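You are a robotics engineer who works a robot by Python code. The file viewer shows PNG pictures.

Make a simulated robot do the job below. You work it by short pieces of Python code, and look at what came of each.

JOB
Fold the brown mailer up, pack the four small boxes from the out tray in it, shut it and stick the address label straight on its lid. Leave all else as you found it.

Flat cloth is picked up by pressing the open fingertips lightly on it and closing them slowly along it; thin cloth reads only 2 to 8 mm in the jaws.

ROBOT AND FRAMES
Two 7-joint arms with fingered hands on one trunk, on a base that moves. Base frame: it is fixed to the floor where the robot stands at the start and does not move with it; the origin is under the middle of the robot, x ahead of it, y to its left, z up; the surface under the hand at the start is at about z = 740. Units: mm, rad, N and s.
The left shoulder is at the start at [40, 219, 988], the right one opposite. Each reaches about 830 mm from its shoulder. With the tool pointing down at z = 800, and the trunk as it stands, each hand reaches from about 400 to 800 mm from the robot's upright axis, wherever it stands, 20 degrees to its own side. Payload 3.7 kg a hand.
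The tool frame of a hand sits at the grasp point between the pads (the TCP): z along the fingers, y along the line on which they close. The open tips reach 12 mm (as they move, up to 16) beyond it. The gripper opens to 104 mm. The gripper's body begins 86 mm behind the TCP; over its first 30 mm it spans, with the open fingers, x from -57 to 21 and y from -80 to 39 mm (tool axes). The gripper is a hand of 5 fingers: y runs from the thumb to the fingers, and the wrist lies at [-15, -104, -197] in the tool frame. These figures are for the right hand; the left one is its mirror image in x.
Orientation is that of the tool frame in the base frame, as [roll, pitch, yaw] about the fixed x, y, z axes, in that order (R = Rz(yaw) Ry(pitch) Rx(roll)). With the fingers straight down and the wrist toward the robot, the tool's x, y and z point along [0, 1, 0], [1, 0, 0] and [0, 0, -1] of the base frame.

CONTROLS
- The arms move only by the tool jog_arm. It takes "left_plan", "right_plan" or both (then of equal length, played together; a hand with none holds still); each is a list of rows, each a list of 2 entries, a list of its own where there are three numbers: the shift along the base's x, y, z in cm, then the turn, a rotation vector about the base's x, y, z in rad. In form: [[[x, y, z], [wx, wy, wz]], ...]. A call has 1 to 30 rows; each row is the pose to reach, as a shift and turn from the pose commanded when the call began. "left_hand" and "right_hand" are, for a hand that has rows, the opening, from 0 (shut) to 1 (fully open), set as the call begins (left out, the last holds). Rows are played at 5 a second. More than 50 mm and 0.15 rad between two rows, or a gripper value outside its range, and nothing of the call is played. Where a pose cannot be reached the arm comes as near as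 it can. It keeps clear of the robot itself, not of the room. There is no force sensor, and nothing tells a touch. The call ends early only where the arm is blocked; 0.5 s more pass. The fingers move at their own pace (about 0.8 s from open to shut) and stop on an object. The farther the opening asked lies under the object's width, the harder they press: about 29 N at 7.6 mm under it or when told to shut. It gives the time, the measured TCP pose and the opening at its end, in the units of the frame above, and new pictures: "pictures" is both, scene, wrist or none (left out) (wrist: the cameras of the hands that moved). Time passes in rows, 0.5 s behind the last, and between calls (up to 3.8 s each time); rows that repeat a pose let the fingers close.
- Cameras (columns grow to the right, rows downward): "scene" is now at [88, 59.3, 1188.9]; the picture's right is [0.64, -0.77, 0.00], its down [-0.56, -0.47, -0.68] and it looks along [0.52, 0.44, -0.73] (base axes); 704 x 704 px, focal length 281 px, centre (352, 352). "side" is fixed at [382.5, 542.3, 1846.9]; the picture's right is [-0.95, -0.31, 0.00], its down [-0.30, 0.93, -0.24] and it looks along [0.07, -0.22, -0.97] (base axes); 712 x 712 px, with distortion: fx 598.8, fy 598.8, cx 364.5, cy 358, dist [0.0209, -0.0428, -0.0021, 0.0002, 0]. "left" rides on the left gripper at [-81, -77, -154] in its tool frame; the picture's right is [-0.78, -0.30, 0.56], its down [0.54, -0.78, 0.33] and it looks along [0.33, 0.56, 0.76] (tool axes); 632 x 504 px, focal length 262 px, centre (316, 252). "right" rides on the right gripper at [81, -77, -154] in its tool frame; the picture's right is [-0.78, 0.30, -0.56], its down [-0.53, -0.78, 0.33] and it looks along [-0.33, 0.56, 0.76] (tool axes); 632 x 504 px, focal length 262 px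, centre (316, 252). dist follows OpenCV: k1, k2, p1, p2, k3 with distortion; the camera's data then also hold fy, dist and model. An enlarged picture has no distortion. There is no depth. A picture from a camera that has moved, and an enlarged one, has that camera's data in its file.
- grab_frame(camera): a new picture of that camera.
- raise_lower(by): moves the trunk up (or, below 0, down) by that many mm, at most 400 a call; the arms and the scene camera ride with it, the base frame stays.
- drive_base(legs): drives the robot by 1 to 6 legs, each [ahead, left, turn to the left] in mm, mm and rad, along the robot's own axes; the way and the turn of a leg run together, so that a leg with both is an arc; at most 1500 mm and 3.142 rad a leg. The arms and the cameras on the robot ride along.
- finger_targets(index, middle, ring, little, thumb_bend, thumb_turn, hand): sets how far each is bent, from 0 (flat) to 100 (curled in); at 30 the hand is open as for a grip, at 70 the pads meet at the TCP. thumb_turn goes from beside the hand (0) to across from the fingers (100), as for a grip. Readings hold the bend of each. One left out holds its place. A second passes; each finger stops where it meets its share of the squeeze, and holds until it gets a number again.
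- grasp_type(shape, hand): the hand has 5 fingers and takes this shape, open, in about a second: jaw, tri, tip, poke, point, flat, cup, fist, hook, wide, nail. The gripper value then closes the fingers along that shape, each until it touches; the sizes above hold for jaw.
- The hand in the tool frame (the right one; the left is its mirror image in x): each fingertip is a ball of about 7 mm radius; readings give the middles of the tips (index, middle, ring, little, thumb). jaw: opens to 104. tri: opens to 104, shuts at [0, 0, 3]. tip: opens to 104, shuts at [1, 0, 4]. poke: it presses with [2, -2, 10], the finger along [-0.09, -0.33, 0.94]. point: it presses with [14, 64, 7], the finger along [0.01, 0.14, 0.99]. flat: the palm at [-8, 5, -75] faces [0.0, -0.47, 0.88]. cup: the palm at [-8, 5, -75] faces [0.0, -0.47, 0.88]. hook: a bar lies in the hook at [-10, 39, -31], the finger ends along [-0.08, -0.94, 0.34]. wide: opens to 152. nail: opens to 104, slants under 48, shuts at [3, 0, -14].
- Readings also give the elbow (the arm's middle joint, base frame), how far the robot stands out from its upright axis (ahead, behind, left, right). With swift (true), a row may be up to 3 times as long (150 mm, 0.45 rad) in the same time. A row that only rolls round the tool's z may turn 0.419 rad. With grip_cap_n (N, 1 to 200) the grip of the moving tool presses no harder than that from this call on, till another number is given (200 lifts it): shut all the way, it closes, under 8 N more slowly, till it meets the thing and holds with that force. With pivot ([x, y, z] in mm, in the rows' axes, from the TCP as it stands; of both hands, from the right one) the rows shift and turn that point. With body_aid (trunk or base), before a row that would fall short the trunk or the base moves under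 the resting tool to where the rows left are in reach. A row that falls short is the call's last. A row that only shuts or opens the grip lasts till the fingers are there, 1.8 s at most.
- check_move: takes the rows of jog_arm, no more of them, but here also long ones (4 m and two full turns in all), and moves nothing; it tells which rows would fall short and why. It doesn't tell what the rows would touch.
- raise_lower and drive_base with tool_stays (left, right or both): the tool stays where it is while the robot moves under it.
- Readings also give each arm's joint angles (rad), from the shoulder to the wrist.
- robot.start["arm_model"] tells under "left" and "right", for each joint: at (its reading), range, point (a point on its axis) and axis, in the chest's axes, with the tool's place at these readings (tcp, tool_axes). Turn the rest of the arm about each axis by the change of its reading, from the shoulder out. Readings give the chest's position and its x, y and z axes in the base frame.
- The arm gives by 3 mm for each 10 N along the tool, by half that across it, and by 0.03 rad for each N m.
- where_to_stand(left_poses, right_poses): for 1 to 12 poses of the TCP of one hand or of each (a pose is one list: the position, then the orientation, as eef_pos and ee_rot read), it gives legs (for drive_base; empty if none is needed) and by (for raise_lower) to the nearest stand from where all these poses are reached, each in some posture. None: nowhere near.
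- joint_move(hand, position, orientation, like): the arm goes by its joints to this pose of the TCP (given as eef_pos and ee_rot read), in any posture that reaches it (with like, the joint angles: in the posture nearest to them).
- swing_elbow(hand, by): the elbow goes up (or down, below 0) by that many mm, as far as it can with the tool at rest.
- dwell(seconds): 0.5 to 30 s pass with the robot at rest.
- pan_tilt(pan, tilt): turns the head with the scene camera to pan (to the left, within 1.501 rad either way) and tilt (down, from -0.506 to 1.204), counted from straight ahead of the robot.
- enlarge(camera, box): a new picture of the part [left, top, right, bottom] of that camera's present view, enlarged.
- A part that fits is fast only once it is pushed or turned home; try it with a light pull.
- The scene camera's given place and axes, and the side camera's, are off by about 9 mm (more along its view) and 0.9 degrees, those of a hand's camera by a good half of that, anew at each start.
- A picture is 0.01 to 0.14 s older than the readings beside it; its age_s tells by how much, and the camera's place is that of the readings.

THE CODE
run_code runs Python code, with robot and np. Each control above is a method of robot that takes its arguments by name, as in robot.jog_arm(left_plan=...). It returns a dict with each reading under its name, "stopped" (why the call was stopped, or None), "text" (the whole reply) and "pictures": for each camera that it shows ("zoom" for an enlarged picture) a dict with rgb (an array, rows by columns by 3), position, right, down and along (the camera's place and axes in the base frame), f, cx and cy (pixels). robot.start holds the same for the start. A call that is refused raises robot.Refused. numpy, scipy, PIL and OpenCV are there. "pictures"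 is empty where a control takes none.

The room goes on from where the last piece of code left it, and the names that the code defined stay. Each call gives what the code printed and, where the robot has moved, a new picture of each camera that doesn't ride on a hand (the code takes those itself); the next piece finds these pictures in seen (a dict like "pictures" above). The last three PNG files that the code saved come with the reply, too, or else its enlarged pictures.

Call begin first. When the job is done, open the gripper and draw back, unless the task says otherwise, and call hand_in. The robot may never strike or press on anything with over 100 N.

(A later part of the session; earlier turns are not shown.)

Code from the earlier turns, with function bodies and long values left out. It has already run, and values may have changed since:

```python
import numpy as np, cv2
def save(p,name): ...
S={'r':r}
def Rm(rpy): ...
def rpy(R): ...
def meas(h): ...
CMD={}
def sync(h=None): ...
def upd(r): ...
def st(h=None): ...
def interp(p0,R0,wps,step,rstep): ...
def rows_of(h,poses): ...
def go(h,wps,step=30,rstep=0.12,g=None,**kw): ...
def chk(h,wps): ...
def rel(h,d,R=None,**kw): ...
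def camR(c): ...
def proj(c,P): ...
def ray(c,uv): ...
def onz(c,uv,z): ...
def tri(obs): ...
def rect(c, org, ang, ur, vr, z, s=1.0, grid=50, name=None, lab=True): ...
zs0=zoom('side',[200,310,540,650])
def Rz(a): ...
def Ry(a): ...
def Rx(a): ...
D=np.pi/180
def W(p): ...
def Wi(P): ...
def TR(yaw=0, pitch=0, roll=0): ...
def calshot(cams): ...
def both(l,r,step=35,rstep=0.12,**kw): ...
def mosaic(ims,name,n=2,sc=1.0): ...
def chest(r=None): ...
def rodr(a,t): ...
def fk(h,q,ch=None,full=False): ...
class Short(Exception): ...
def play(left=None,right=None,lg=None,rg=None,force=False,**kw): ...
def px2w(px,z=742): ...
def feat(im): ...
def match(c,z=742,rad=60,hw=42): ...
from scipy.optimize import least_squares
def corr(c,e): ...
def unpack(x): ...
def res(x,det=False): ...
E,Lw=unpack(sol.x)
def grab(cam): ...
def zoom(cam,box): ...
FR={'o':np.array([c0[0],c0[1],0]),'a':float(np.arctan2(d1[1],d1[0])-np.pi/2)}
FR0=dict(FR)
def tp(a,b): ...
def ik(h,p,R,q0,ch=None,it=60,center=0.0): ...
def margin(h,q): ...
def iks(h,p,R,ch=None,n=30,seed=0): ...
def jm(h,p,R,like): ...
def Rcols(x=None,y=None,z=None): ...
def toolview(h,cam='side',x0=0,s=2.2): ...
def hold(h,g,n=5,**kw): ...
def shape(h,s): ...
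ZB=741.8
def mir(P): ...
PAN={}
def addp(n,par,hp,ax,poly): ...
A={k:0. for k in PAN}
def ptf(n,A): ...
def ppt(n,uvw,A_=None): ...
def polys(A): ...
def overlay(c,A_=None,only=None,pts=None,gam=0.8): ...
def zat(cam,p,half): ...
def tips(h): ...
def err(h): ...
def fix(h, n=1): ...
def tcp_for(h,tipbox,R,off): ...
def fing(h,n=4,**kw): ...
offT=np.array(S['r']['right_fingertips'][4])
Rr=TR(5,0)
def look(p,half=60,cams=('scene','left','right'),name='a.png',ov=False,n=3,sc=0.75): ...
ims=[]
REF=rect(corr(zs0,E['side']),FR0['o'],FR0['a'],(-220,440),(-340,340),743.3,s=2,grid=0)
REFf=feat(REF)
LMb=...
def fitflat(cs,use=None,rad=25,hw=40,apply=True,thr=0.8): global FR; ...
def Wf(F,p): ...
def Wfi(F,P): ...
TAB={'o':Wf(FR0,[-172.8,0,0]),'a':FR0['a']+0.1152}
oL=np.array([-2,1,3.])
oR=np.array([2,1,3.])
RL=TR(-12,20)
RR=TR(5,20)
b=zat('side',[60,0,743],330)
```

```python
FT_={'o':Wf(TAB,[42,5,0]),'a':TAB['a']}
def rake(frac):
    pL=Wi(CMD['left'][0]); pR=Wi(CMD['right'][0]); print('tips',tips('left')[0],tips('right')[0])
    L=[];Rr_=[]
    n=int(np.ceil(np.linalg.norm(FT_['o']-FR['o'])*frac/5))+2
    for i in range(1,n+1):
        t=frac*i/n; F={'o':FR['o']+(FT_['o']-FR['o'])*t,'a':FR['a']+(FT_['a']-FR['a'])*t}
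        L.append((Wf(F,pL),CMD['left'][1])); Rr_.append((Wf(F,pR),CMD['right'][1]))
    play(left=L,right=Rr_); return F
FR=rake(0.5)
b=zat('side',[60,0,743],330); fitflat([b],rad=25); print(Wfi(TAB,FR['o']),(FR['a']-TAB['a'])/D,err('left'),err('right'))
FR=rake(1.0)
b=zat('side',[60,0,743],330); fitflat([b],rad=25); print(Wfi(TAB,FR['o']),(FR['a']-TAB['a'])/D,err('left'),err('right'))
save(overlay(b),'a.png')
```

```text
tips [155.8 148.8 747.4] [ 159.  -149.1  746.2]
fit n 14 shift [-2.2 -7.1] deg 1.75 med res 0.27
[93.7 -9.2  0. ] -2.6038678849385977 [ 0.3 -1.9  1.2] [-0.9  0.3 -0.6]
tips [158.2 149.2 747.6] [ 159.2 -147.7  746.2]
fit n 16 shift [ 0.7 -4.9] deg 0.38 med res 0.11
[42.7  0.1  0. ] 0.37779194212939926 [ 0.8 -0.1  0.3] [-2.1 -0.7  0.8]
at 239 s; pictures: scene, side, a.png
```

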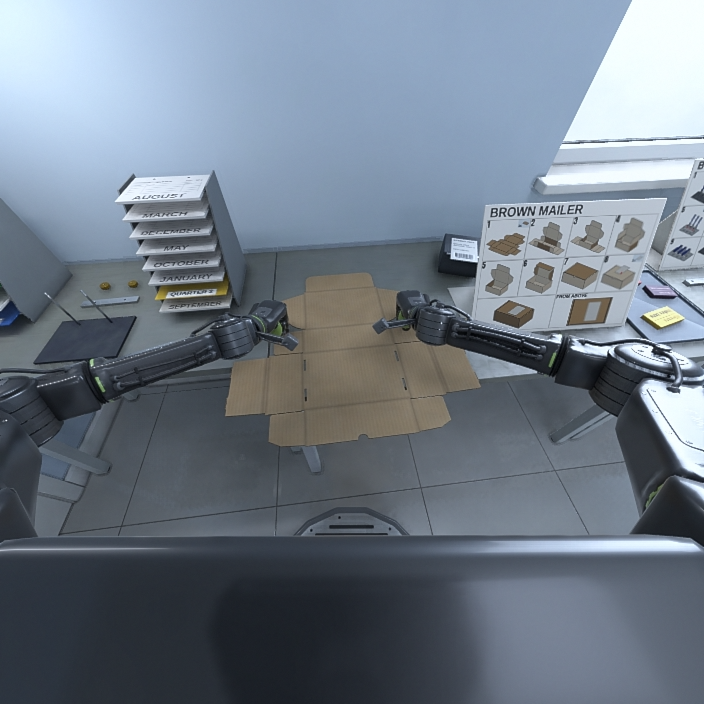

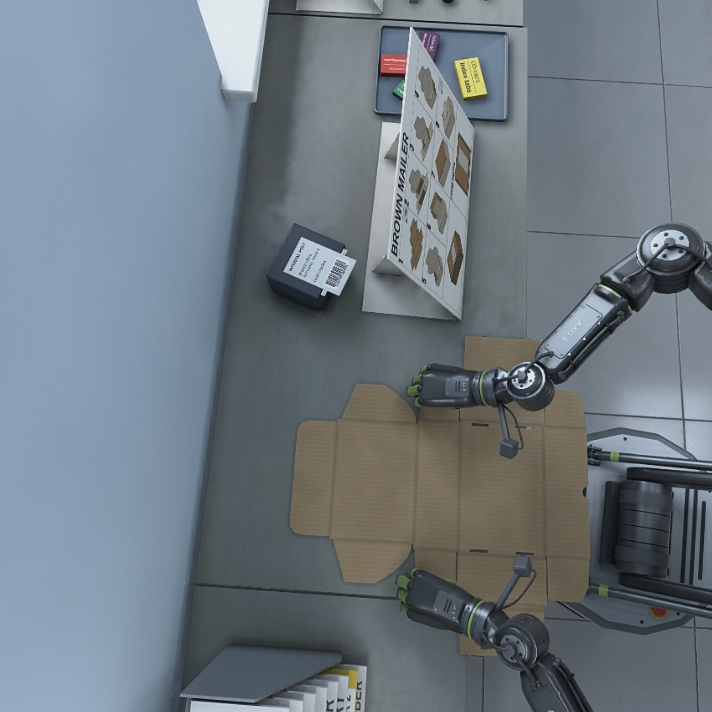

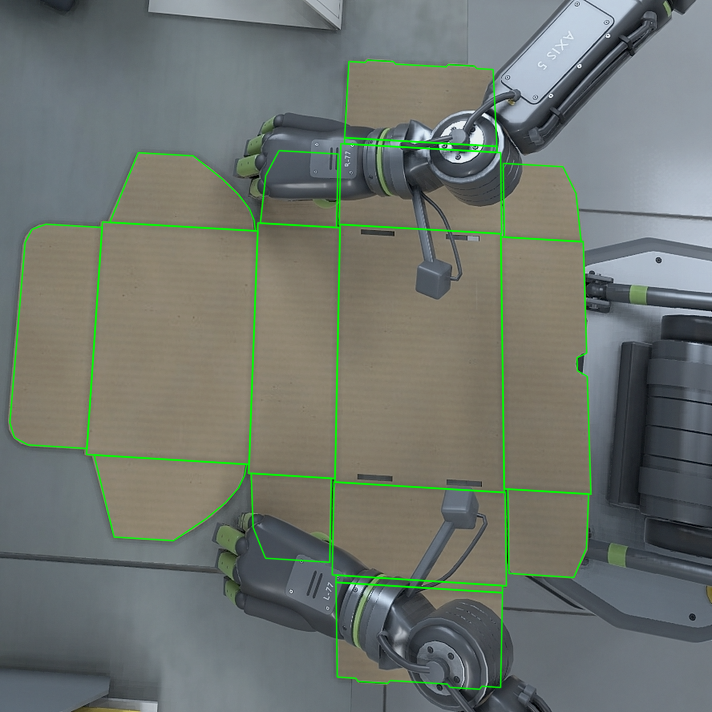

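```python
both([(CMD['left'][0]+W([4,0,0])-W([0,0,0])+[0,0,3],None),(CMD['left'][0]+[0,0,120],None)],[(CMD['right'][0]+W([4,0,0])-W([0,0,0])+[0,0,3],None),(CMD['right'][0]+[0,0,120],None)],step=25)
both((W([60,150,900]),TR(-20,10)),(W([40,-140,900]),TR(15,10)))
def drive_to(P,head):
    x,y,th=S['r']['robot x, y, heading']; cp,cR=chest(); th=np.arctan2(cR[1,0],cR[0,0])
    d=(np.array([P[0]-cp[0],P[1]-cp[1],0]))@Rz(th); dth=head-th
    legs=[[float(d[0]),float(d[1]),0.0]]
    if abs(dth)>0.01: legs.append([0,0,float(dth)])
    r=upd(robot.drive_base(legs=legs)); sync()
    if r['stopped']: print('STOP',r['stopped'])
    cp,cR=chest(); print('robot at',Wi(cp),(np.arctan2(cR[1,0],cR[0,0])-FR['a'])/D)
print(Wi(chest()[0]))
drive_to(W([-520,0,0]),FR['a'])
r=upd(robot.raise_lower(by=60)); sync()
shape('left','jaw'); hold('left',0.5)
shape('right','nail'); hold('right',0.42); fing('right',index=0,middle=0,ring=0,little=0); print(S['r']['right_fingertips'])
upd(robot.pan_tilt(pan=0,tilt=0.85))
fitflat([zat('side',[60,0,743],330)]); st()
```

```text
[-442.6   57.7 1086.6]
robot at [-518.3    2.3 1086.4] -0.11286649529456949
[[10.8, 95.5, -24.7], [-11.0, 106.0, -20.6], [-31.8, 97.3, -22.6], [-52.7, 76.2, -36.0], [0.4, -29.7, -15.1]]
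fit n 18 shift [-0.3  0.1] deg -0.03 med res 0.12
left pos [ 89.5 575.1 961.4] err [0.  0.  0.4] rerr [0.0, 0.0, 0.0] w 51.7 q [1.391, 0.939, -1.384, 2.185, 0.796, -1.239, 1.105] elb [-227.9, 820.1, 1112.1]
right pos [172.2 297.4 957.9] err [0.  0.  0.5] rerr [0.0, 0.0, 0.0] w 111.8 q [1.459, 0.948, -1.468, 2.1, 0.899, -1.045, 0.92] elb [0.0, -79.8, 1123.9]
at 260 s; pictures: scene, side, 365_zoom.png
```

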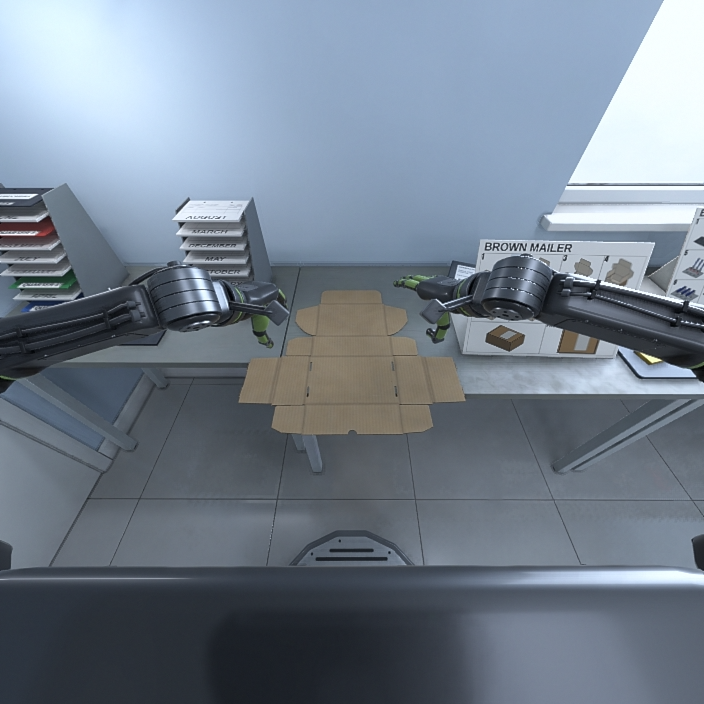

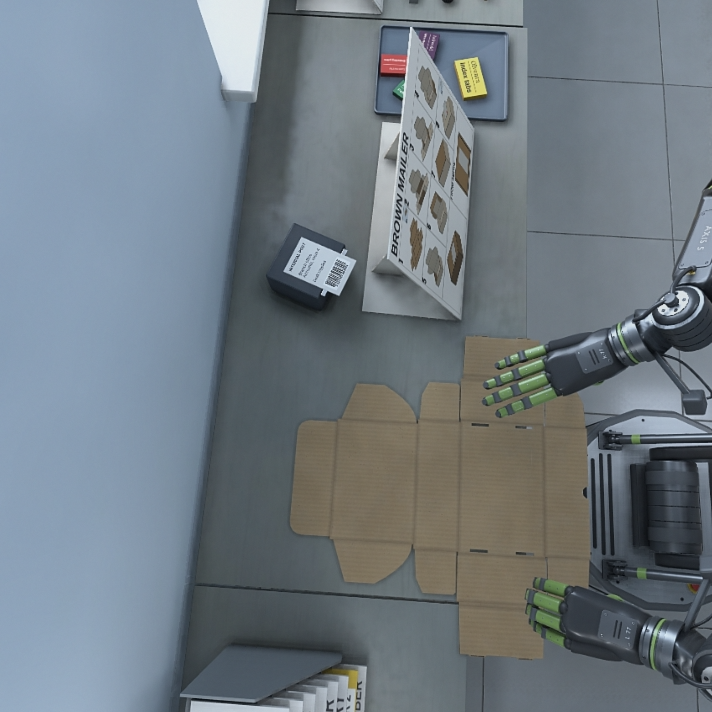

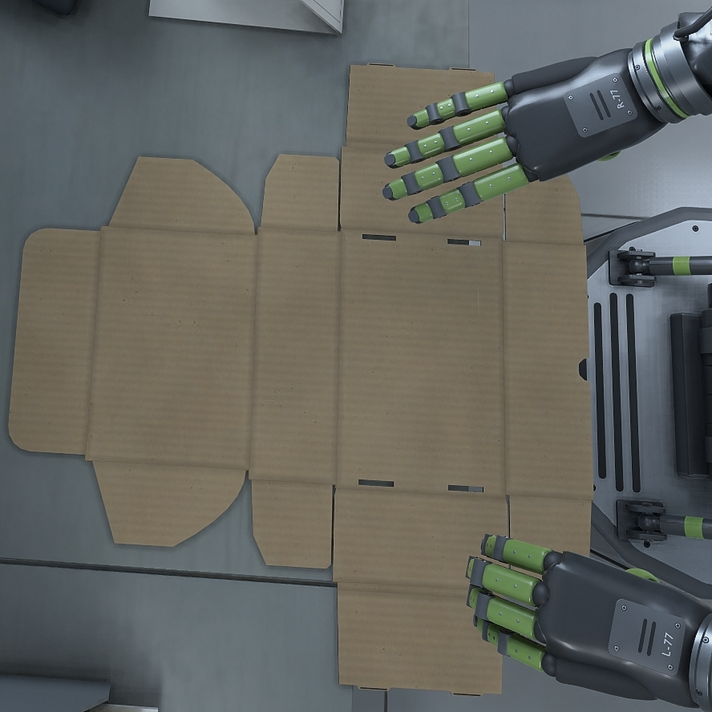

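```python
def press(h,uv,R,depth=4.5,zc=754.3):
    go(h,[(W([uv[0],uv[1],800]),R),(W([uv[0],uv[1],767]),R)],step=25); fix(h)
    go(h,(W([uv[0],uv[1],zc-depth]),R),step=6); print('press',err(h),tips(h)[:,2])
press('left',(25,60),TR(-70))
offT=np.array(S['r']['right_fingertips'][4]); Rr=TR(8,15)
def fpt(a,r,v,d=9.2): 
    a=a*D; return [-76.7-r*np.cos(a)-d*np.sin(a),v,ZB+r*np.sin(a)-d*np.cos(a)]
go('right',[tcp_for('right',[-176,-45,820],Rr,offT),tcp_for('right',[-176,-40,726],Rr,offT)],step=25); fix('right')
go('right',tcp_for('right',[-146,-40,726],Rr,offT),step=10)
print(tips('right'))
go('right',[tcp_for('right',fpt(a,69-a*0.05,-40),Rr,offT) for a in range(0,61,5)],step=10)
print(err('right'),tips('right')[4],fpt(60,66,-40))
A['f']=60; a1=overlay(zat('scene',[-50,0,760],230)); 
go('right',[tcp_for('right',fpt(a,69-a*0.05,-40),Rr,offT) for a in range(55,-1,-5)],step=10)
upd(robot.dwell(seconds=1))
A['f']=30; c2=zat('scene',[-50,0,760],230); s2=zat('side',[-50,0,760],230)
mosaic([a1,overlay(c2),overlay(s2)],'a.png',n=3,sc=0.8)
```

```text
press [ 2.4 -2.3  5.4] [751.  752.4 755.3 767.2 752.2]
[[ -30.4  -13.2  769. ]
 [ -16.2  -33.2  767.7]
 [ -21.3  -57.   769.2]
 [ -42.7  -79.1  774.7]
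 [-146.3  -40.   727.6]]
[-0.8 -1.4 -1.5] [-120.6  -41.8  791. ] [np.float64(-117.66743371481685), -40, np.float64(794.3576766497729)]
at 276 s; pictures: scene, side, a.png
```

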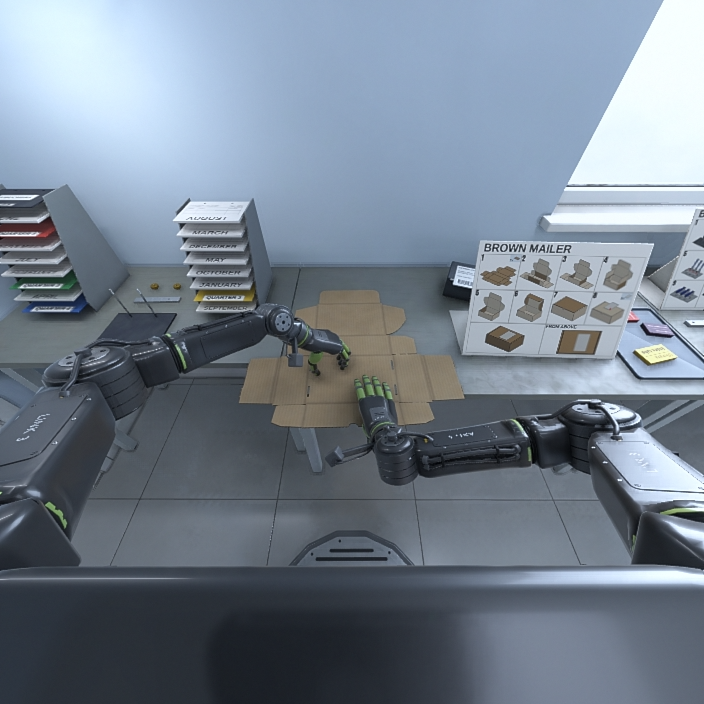

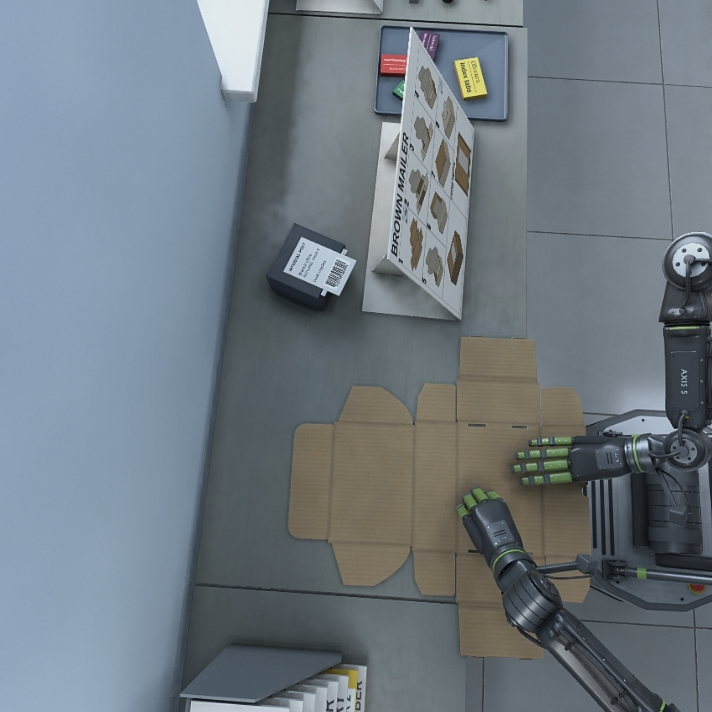

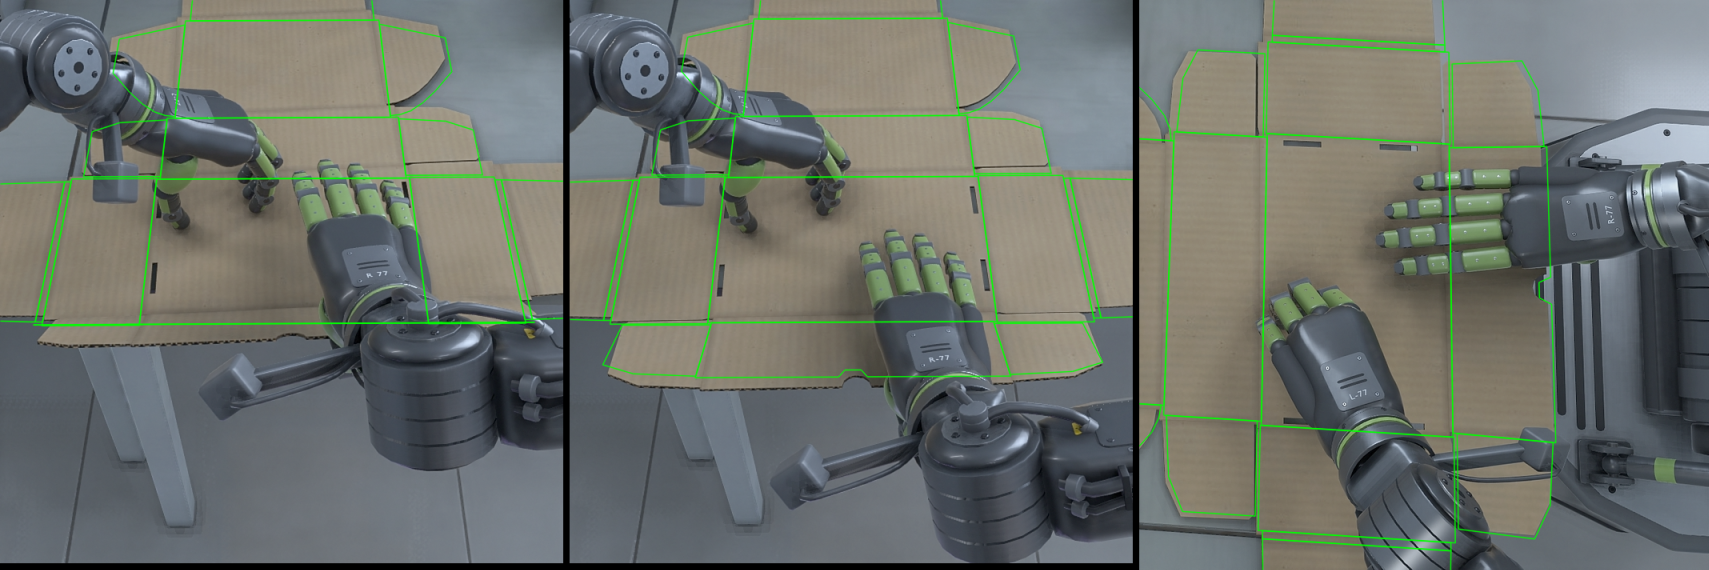

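```python
go('right',tcp_for('right',[-146,-15,735],TR(-8,15),offT),step=10); Rr=TR(-8,15)
rel('left',[0,0,30]); 
fitflat([zat('side',[60,0,743],330)],use=[0,1,2,3,4,5,7,9,10,11,12,18])
press('left',(20,50),TR(-72),depth=8)
Rr=TR(-8,15)
go('right',[tcp_for('right',fpt(a,69-a*0.05,-22),Rr,offT) for a in range(5,96,5)],step=10)
print(err('right'),tips('right')[4],np.array(fpt(95,64.3,-22)),err('left'))
A['f']=90; a1=overlay(zat('scene',[-50,0,760],230)); s1=overlay(zat('side',[-50,0,760],230))
go('right',[tcp_for('right',fpt(a,69-a*0.05,-22),Rr,offT) for a in range(90,35,-5)],step=10)
upd(robot.dwell(seconds=1))
A['f']=60; c2=zat('scene',[-50,0,760],230); s2=zat('side',[-50,0,760],230)
mosaic([a1,s1,overlay(c2),overlay(s2)],'a.png',n=2,sc=0.85)
```

```text
fit n 12 shift [4.4 0.4] deg 0.95 med res 0.21
press [0.5 0.3 7.6] [750.3 751.3 754.2 766.2 751.6]
[ 1.9  0.9 -0.5] [-79.9 -21.1 805.1] [-80.3 -22.  806.7] [-0.2 -0.5  8.3]
at 290 s; pictures: scene, side, a.png
```

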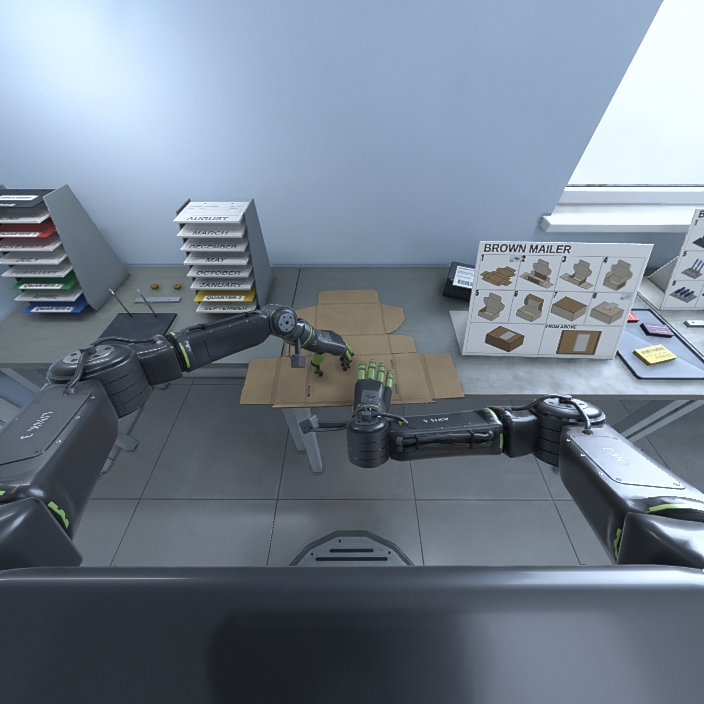

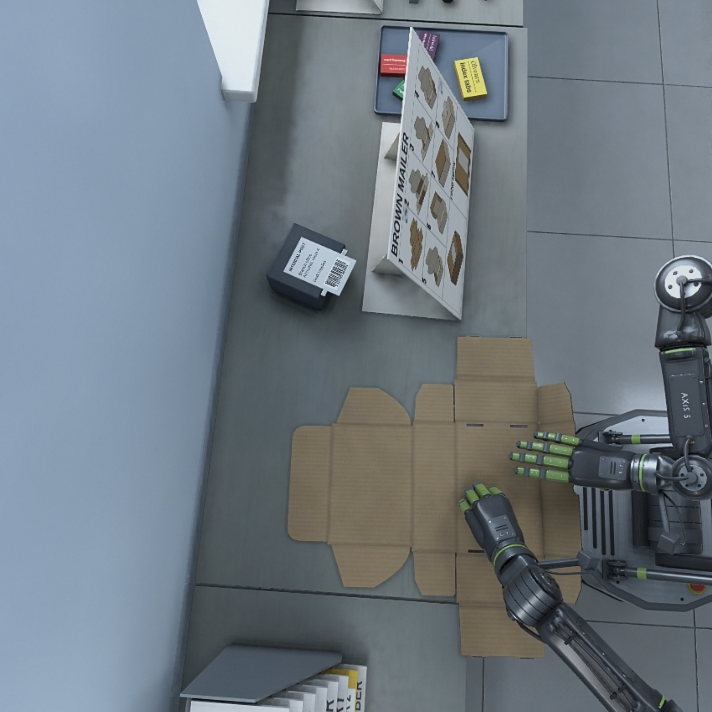

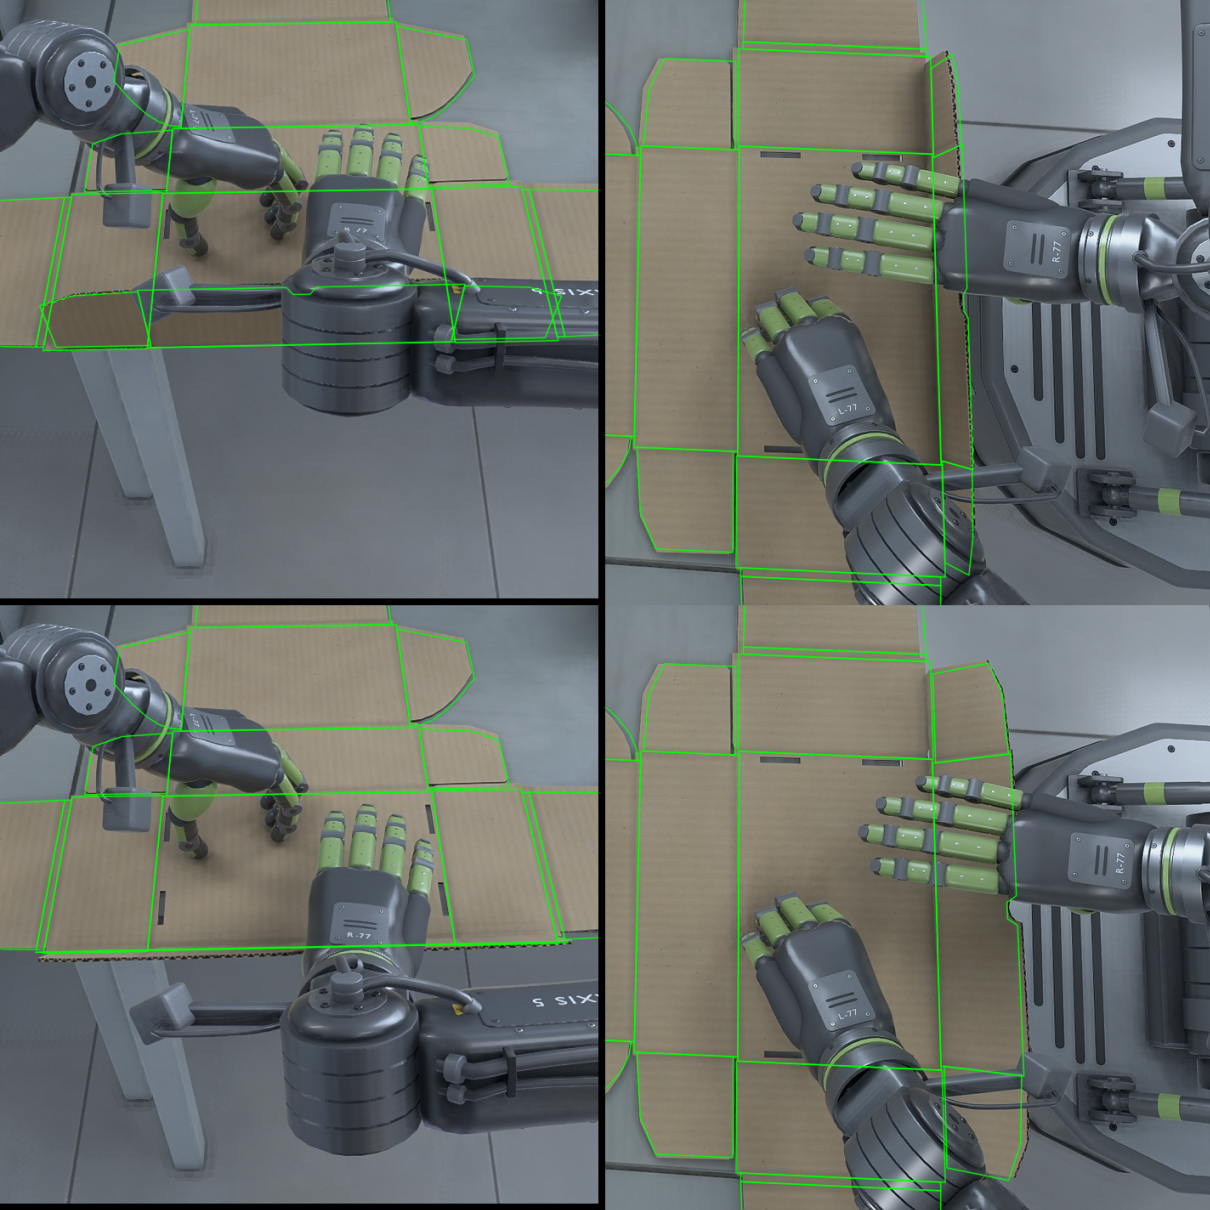

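```python
fitflat([s2],use=[0,1,2,3,4,5,7,9,10,11,12,18])
go('right',[tcp_for('right',fpt(a,69-a*0.04,-32),Rr,offT) for a in range(45,134,4)],step=10)
print(err('right'),tips('right')[4],np.array(fpt(133,63.7,-32)),err('left'))
A['f']=130; a1=overlay(zat('scene',[-50,0,760],230)); s1=overlay(zat('side',[-50,0,760],230))
go('right',[tcp_for('right',fpt(a,69-a*0.04,-32),Rr,offT) for a in range(130,65,-5)],step=10)
upd(robot.dwell(seconds=1))
A['f']=90; c2=zat('scene',[-50,0,760],230); s2=zat('side',[-50,0,760],230)
mosaic([a1,s1,overlay(c2),overlay(s2)],'a.png',n=2,sc=0.85)
```

```text
fit n 3 shift [ 1.6 -0.7] deg 0.93 med res 0.1
[-0.1  0.3  1.4] [-41.5 -31.7 795.7] [-40.  -32.  794.7] [-0.2 -0.3  8.4]
at 300 s; pictures: scene, side, a.png
```

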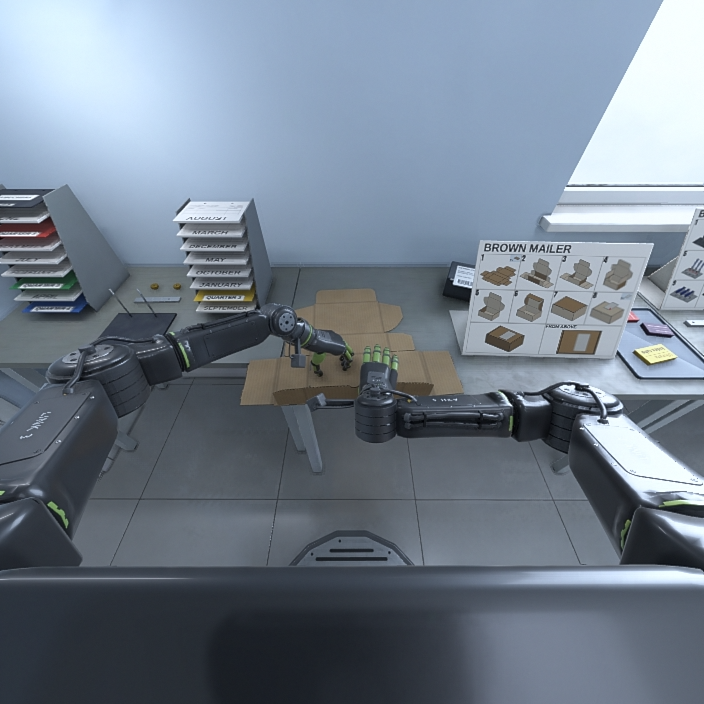

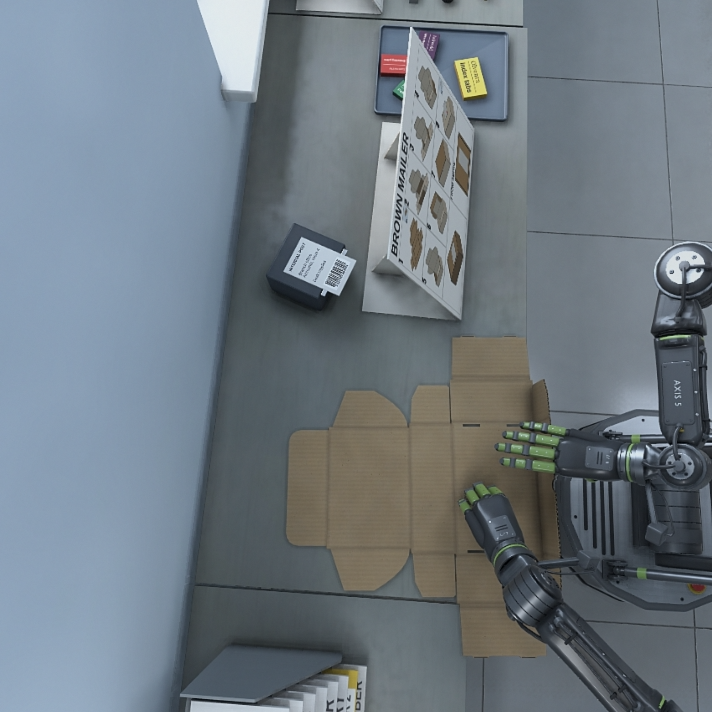

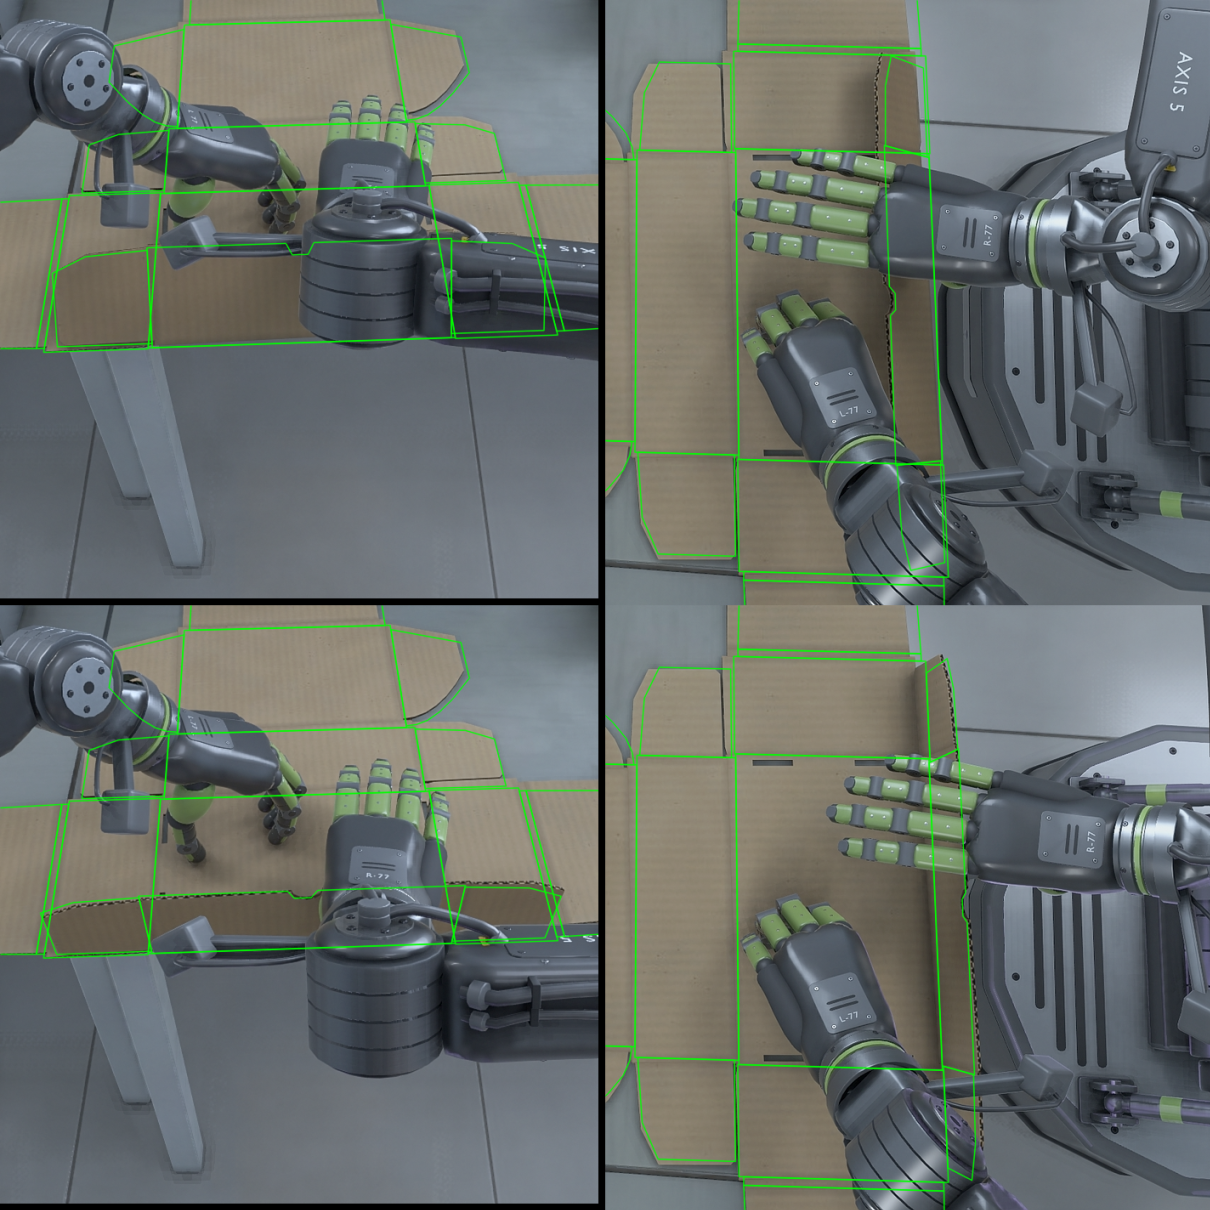

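```python
fitflat([zat('side',[100,0,743],330)],use=[0,1,2,3,4,5,7,9,10,11,12,18])
go('right',[tcp_for('right',fpt(a,69-a*0.04,-30),Rr,offT) for a in range(75,140,4)],step=10)
print(err('right'),tips('right')[4],np.array(fpt(139,63.7,-30)),err('left'))
go('right',[tcp_for('right',fpt(a,69-a*0.04,-30),Rr,offT) for a in range(130,65,-5)],step=10)
go('right',[tcp_for('right',[-125,-30,850],Rr,offT),(W([-70,-170,900]),TR(15,10))])
go('left',[(CMD['left'][0]+[0,0,110],None),(W([-30,190,900]),TR(-30,5))])
s2=zat('side',[100,0,743],330); fitflat([s2],use=[0,1,2,3,4,5,6,7,8,9,10,11,12,16,18])
print(Wfi(TAB,FR['o']),(FR['a']-TAB['a'])/D)
A['f']=90; c2=zat('scene',[-50,0,760],230); s2=zat('side',[-50,0,760],230)
mosaic([overlay(c2),overlay(s2)],'a.png',n=2,sc=1)
```

```text
fit n 12 shift [ 4.2 -0.3] deg 1.28 med res 0.27
[-1.7  0.4  1.2] [-38.  -30.7 791.1] [-34.7 -30.  790.5] [-0.5 -0.1  8. ]
fit n 15 shift [ 1.3 -0.2] deg 0.51 med res 0.15
[53.9 -0.3  0. ] 4.011631149168338
at 313 s; pictures: scene, side, a.png
```

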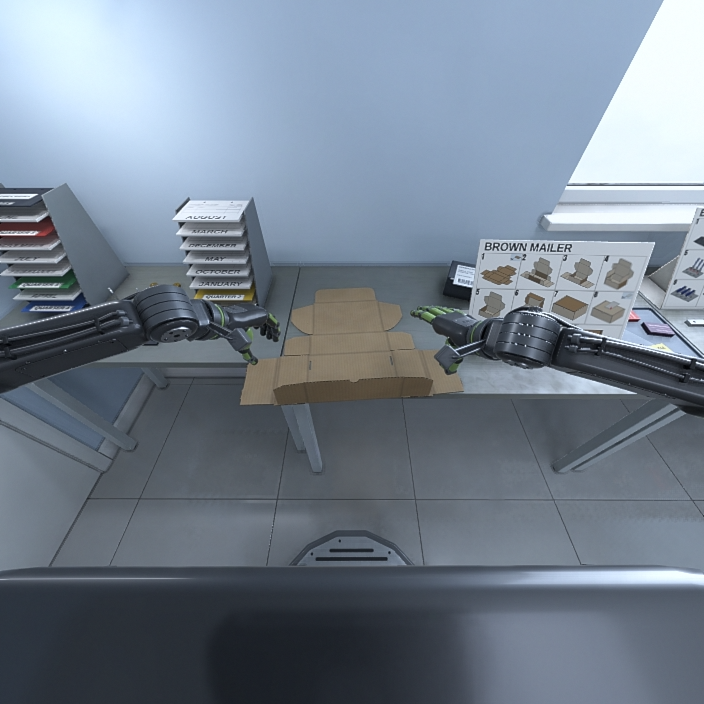

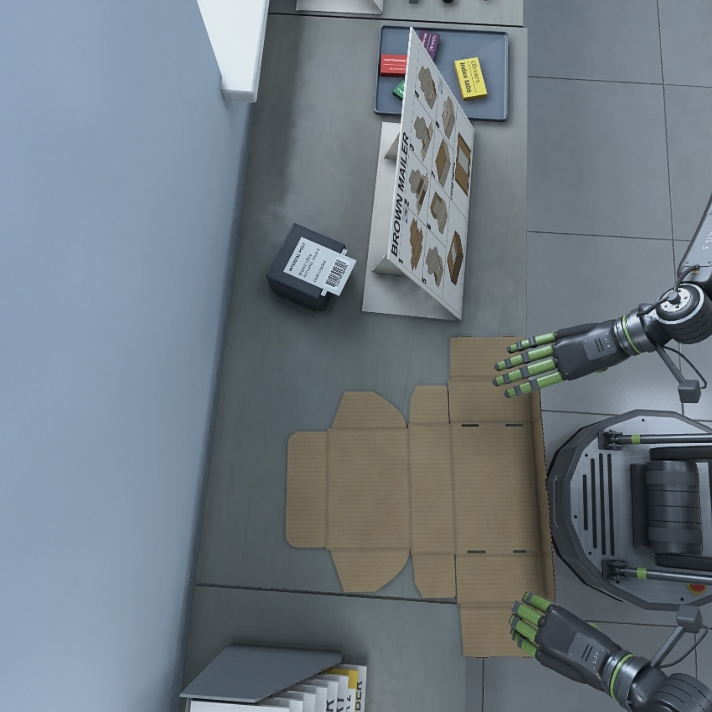

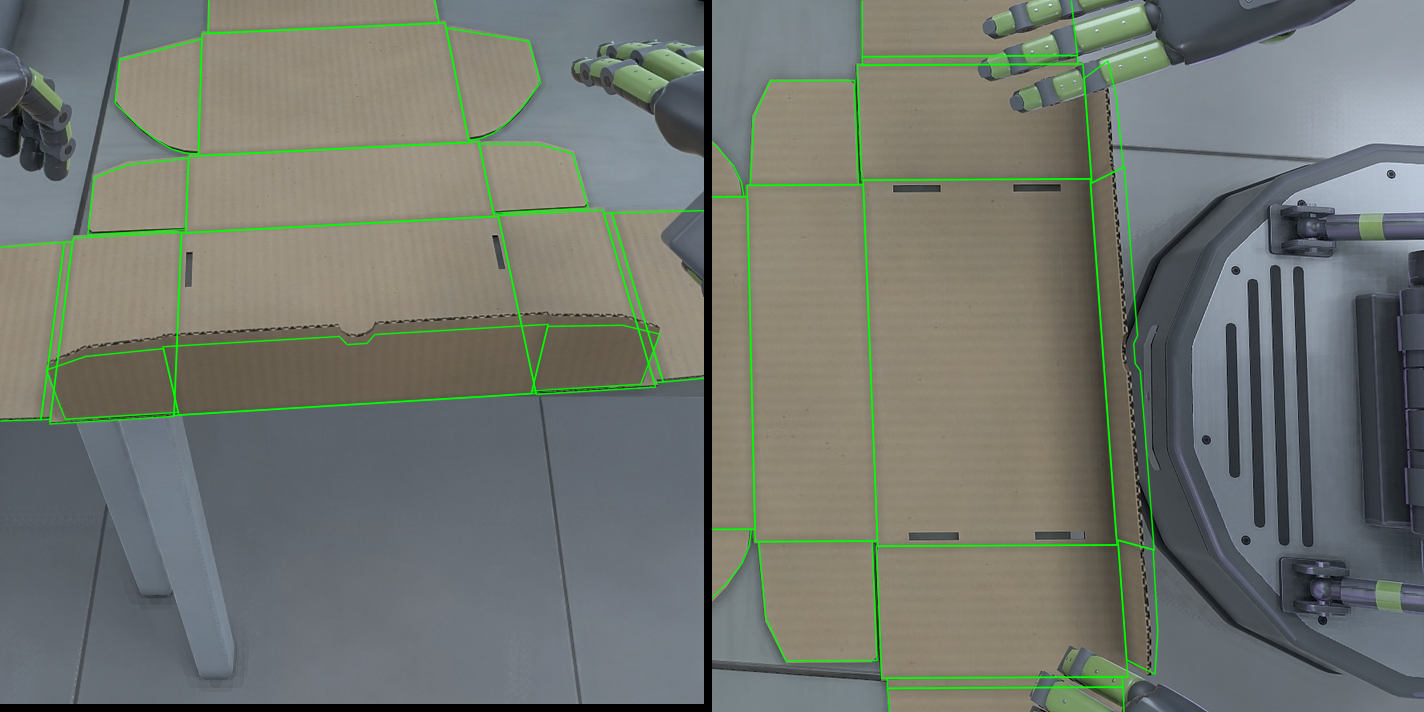

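```python
A['f']=94
za=zoom('side',[170,560,400,712]); zb=zoom('scene',[160,185,300,325]); zc=zoom('side',[350,10,530,330]); zd=zoom('scene',[440,220,680,400])
mosaic([za,zb],'a.png'); mosaic([zc,zd],'b.png'); print(za['rgb'].shape,zc['rgb'].shape,zd['rgb'].shape)
```

```text
(712, 712, 3) (712, 712, 3) (704, 704, 3)
at 313 s; pictures: a.png, b.png
```

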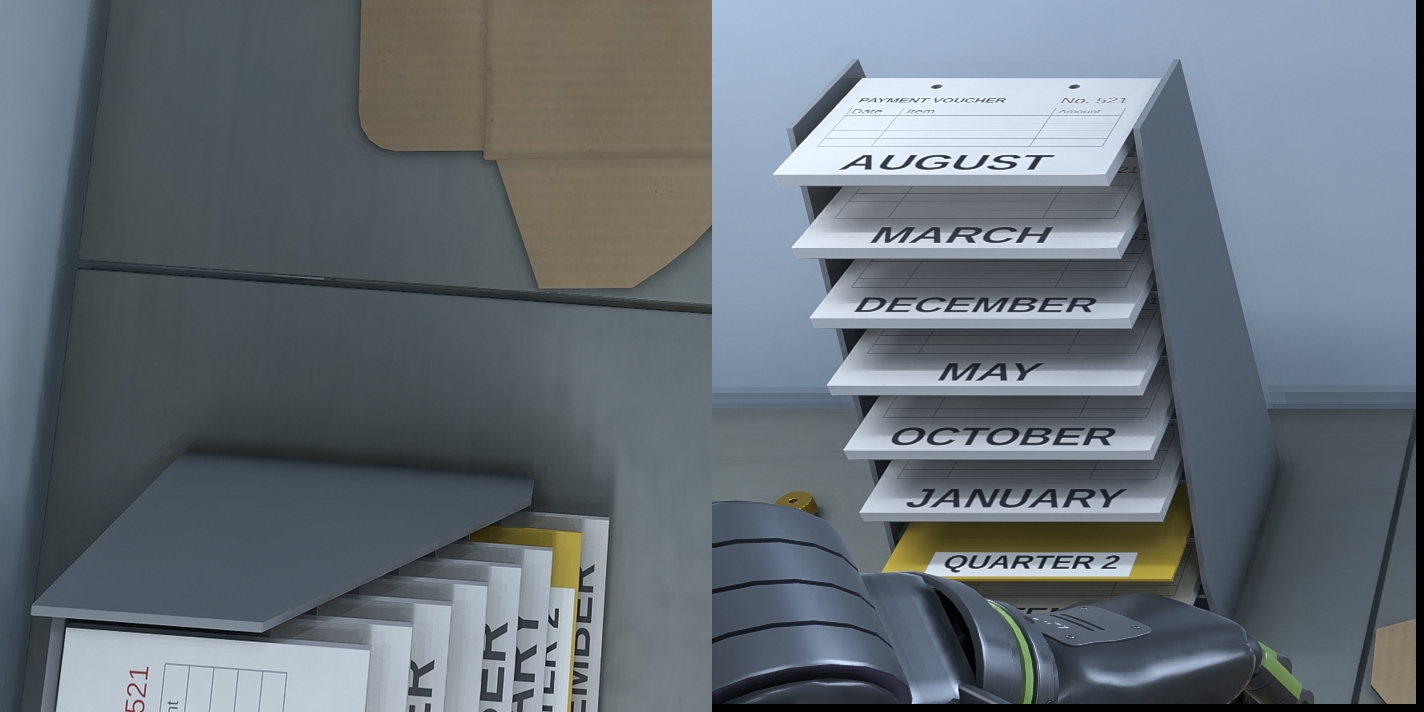

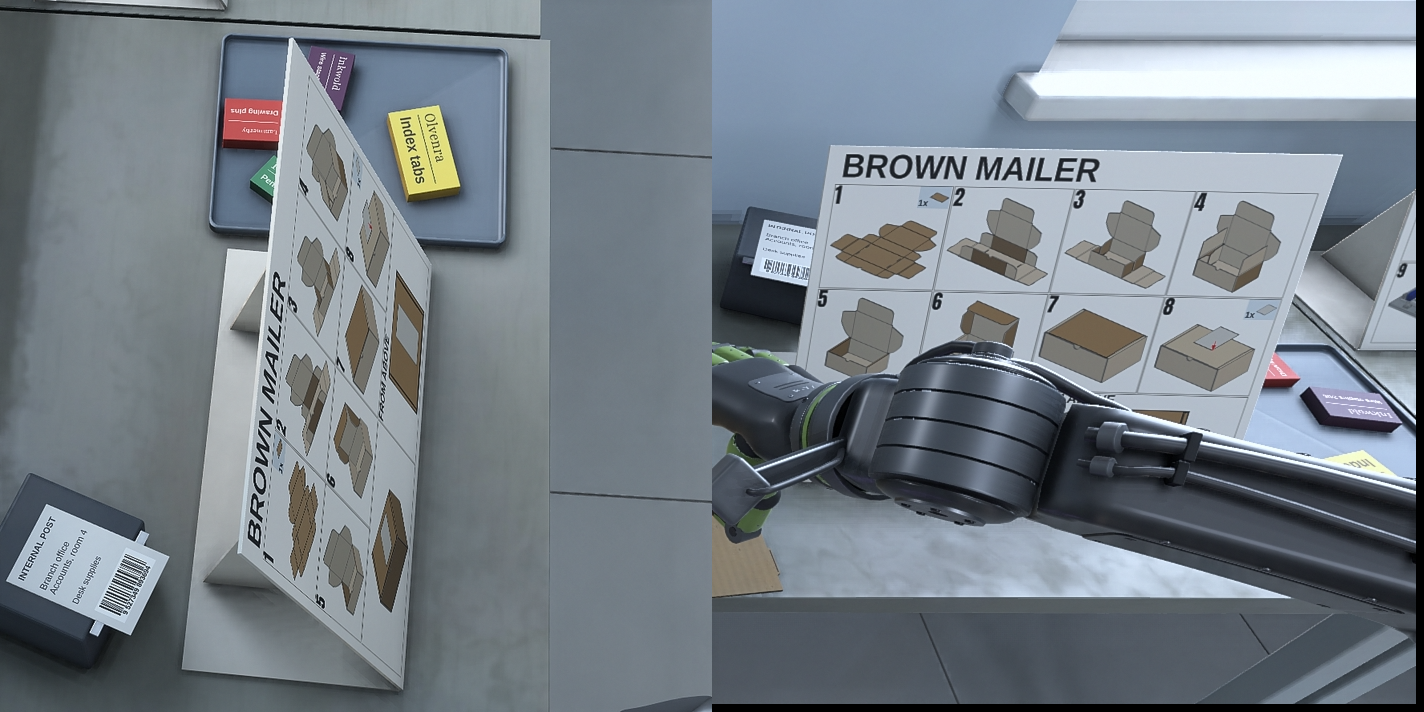

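```python
def t2(c1,a,c2,b):
    P,e=tri([(c1,a),(c2,b)]); print(Wfi(TAB,P),np.round(e,1)); return P
t2(za,[33,607],zb,[1180-712,60]); t2(za,[263,623],zb,[1140-712,128]); t2(za,[369,646],zb,[1110-712,174]); t2(za,[581,532],zb,[1173-712,578])
print(Wfi(TAB,onz(za,[[532,481],[609,517]],755)))
cTL=t2(zc,[240,553],zd,[831-712,145]); cTR=t2(zc,[291,39],zd,[1343-712,155])
cB=onz(zc,[[403,690],[432,262],[183,670],[227,250]],743); print(Wfi(TAB,cB))
print(Wfi(TAB,onz(zc,[[222,36],[508,50],[504,246],[209,233]],750)))
from scipy.spatial import ConvexHull
def hullf(P): return ConvexHull(np.array(P,float)).equations
OBST={'card':hullf([cTL,cTR,cB[0],cB[1],cB[2],cB[3]]),
      'rack':hullf([Wf(TAB,p) for v in (312,480) for p in [(265,v,740),(265,v,775),(400,v,1010),(510,v,1010),(510,v,740)]]),
      'table':hullf([Wf(TAB,(u,v,z)) for u in(0,580) for v in(-1000,195) for z in(712,740)]),
      'table2':hullf([Wf(TAB,(u,v,z)) for u in(98,580) for v in(195,1200) for z in(712,740)]),
      'wall':hullf([Wf(TAB,(u,v,z)) for u in(575,700) for v in(-2000,2000) for z in(0,2000)])}
KN=np.array([[5,32,-79],[-11,34,-77],[-28,32,-79],[-44,25,-84.]])
def seg(a,b,r,n=4,lab=''): return [(np.array(a)+(np.array(b)-np.array(a))*t,r,lab) for t in np.linspace(0,1,n)]
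def handsph(h,tp):
    tp=np.array(tp,float).copy(); m=np.array([-1,1,1]) if h=='left' else np.ones(3); tp=tp*m
    L=[((-15,-104,-197),50,'wrist'),((-15,-68,-149),38,'cuff'),((81,-77,-154),24,'cam')]+seg((20,-95,-180),(65,-82,-160),10,3,'bracket')
    for x in(-40,-20,0): L+=[((x,-42,-116),21,'palm'),((x,-20,-103),19,'palm'),((x,2,-92),17,'palm'),((x,22,-83),13,'palm')]
    for i in range(4):
        k=KN[i];t=tp[i];d=t-k;l=np.linalg.norm(d); nrm=np.cross(d/l,[1,0,0]); nrm/=np.linalg.norm(nrm); Lf=[88,93,88,78][i]
        b=np.sqrt(max(0,(Lf/2)**2-(l/2)**2))*0.8
        if nrm@np.array([0,0.52,-0.85])<0 and l>70: pass
        p1=k+d*0.42+nrm*b; p2=k+d*0.8+nrm*b*0.7
        L+=seg(k,p1,9,4,'f%d'%i)+seg(p1,p2,8,3,'f%d'%i)+seg(p2,t,7.3,3,'f%d'%i)[:-1]+[(t,7.3,'tip%d'%i)]
    tb=np.array([2,-28,-100.]); t=tp[4]; d=t-tb; l=np.linalg.norm(d); o=np.array([0.3,-1,0.1]); o=o-(o@d)*d/l**2; o/=np.linalg.norm(o)
    b=np.sqrt(max(0,54**2-(l/2)**2))*0.8
    p1=tb+d*0.45+o*b; p2=tb+d*0.8+o*b*0.8
    L+=seg(tb,p1,14,4,'th')+seg(p1,p2,9,3,'th')+seg(p2,t,8,3,'th')[:-1]+[(t,7.5,'tip4')]
    return np.array([np.array(a[0],float)*m for a in L]),np.array([a[1] for a in L],float),[a[2] for a in L]
def armsph(h,pose,tp=None,q0=None):
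    p,R=pose; C,r,lab=handsph(h,S['r'][h+'_fingertips'] if tp is None else tp); C=p+C@R.T
    q,e,pts=ik(h,p,R,S['r'][h+'_joint angles'] if q0 is None else q0,it=25)
    f=seg(pts[3],pts[5],42,7,'forearm')[:-1]+seg(pts[1],pts[3],50,5,'upper')
    return np.r_[C,[a[0] for a in f]],np.r_[r,[a[1] for a in f]],lab+[a[2] for a in f],q,e
def pdist(Pb,n,A_):
    R,t=ptf(n,A_); q=(Pb-t)@R; poly=PAN[n]['poly'][:,:2].astype(np.float32)
    d=np.array([max(0,-cv2.pointPolygonTest(poly,(float(a),float(b)),True)) for a,b in q[:,:2]])
    return np.hypot(d,q[:,2])-1.6
def clear(h,pose,A_=None,tp=None,other=None,thr=15,skip=(),q0=None,pr=True):
    C,r,lab,q,e=armsph(h,pose,tp,q0); out=[]
    for n,eq in OBST.items():
        d=(C@eq[:,:3].T+eq[:,3]).max(1)-r; i=d.argmin(); out.append((d[i],n,lab[i]))
    Pb=Wi(C)
    for n in PAN:
        if n in skip: continue
        d=pdist(Pb,n,A_ or A)-r; i=d.argmin(); out.append((d[i],n,lab[i]))
    if other is not None:
        C2,r2,l2=other[:3]; d=np.linalg.norm(C[:,None]-C2[None],axis=2)-r[:,None]-r2[None]; i,j=np.unravel_index(d.argmin(),d.shape); out.append((d[i,j],'other:'+l2[j],lab[i]))
    if pr: print(h,'ikerr %.0f marg %.2f'%(e,margin(h,q)),'; '.join('%s-%s %.0f'%(n,l,d) for d,n,l in sorted(out) if d<thr))
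    return q
def showsph(c,hs):
    im=c['rgb'].copy()
    for C,r,*_ in hs:
        uv=proj(c,C); dz=(C-c['position'])@c['along']
        for (x,y),rr,d in zip(uv,r,dz): cv2.circle(im,(int(x),int(y)),int(rr*c['f']/d),(255,255,0),1)
    return im
c=zoom('side',[400,260,712,712]); save(showsph(c,[armsph('left',meas('left')),armsph('right',meas('right'))]),'a.png')
```

```text
[ 504.9  293.6 1018.5] [0.6 0.6]
[ 410.5  293.4 1018.9] [0.4 0.4]
[ 367.3  300.3 1013.4] [0.7 0.7]
[283.1 301.8 811.7] [0.5 0.5]
[[311.2 292.6 755. ]
 [268.2 307.7 755. ]]
[ 276.  -317.2 1005.6] [0. 0.]
[ 260.4 -736.1 1004.8] [0.6 0.6]
[[ 125.  -312.1  743. ]
 [ 108.8 -735.6  743. ]
 [ 316.3 -318.1  743. ]
 [ 302.2 -736.3  743. ]]
[[ 320.8 -970.1  750. ]
 [  40.8 -971.3  750. ]
 [  42.9 -752.   750. ]
 [ 320.  -748.5  750. ]]
at 313 s; pictures: a.png
```

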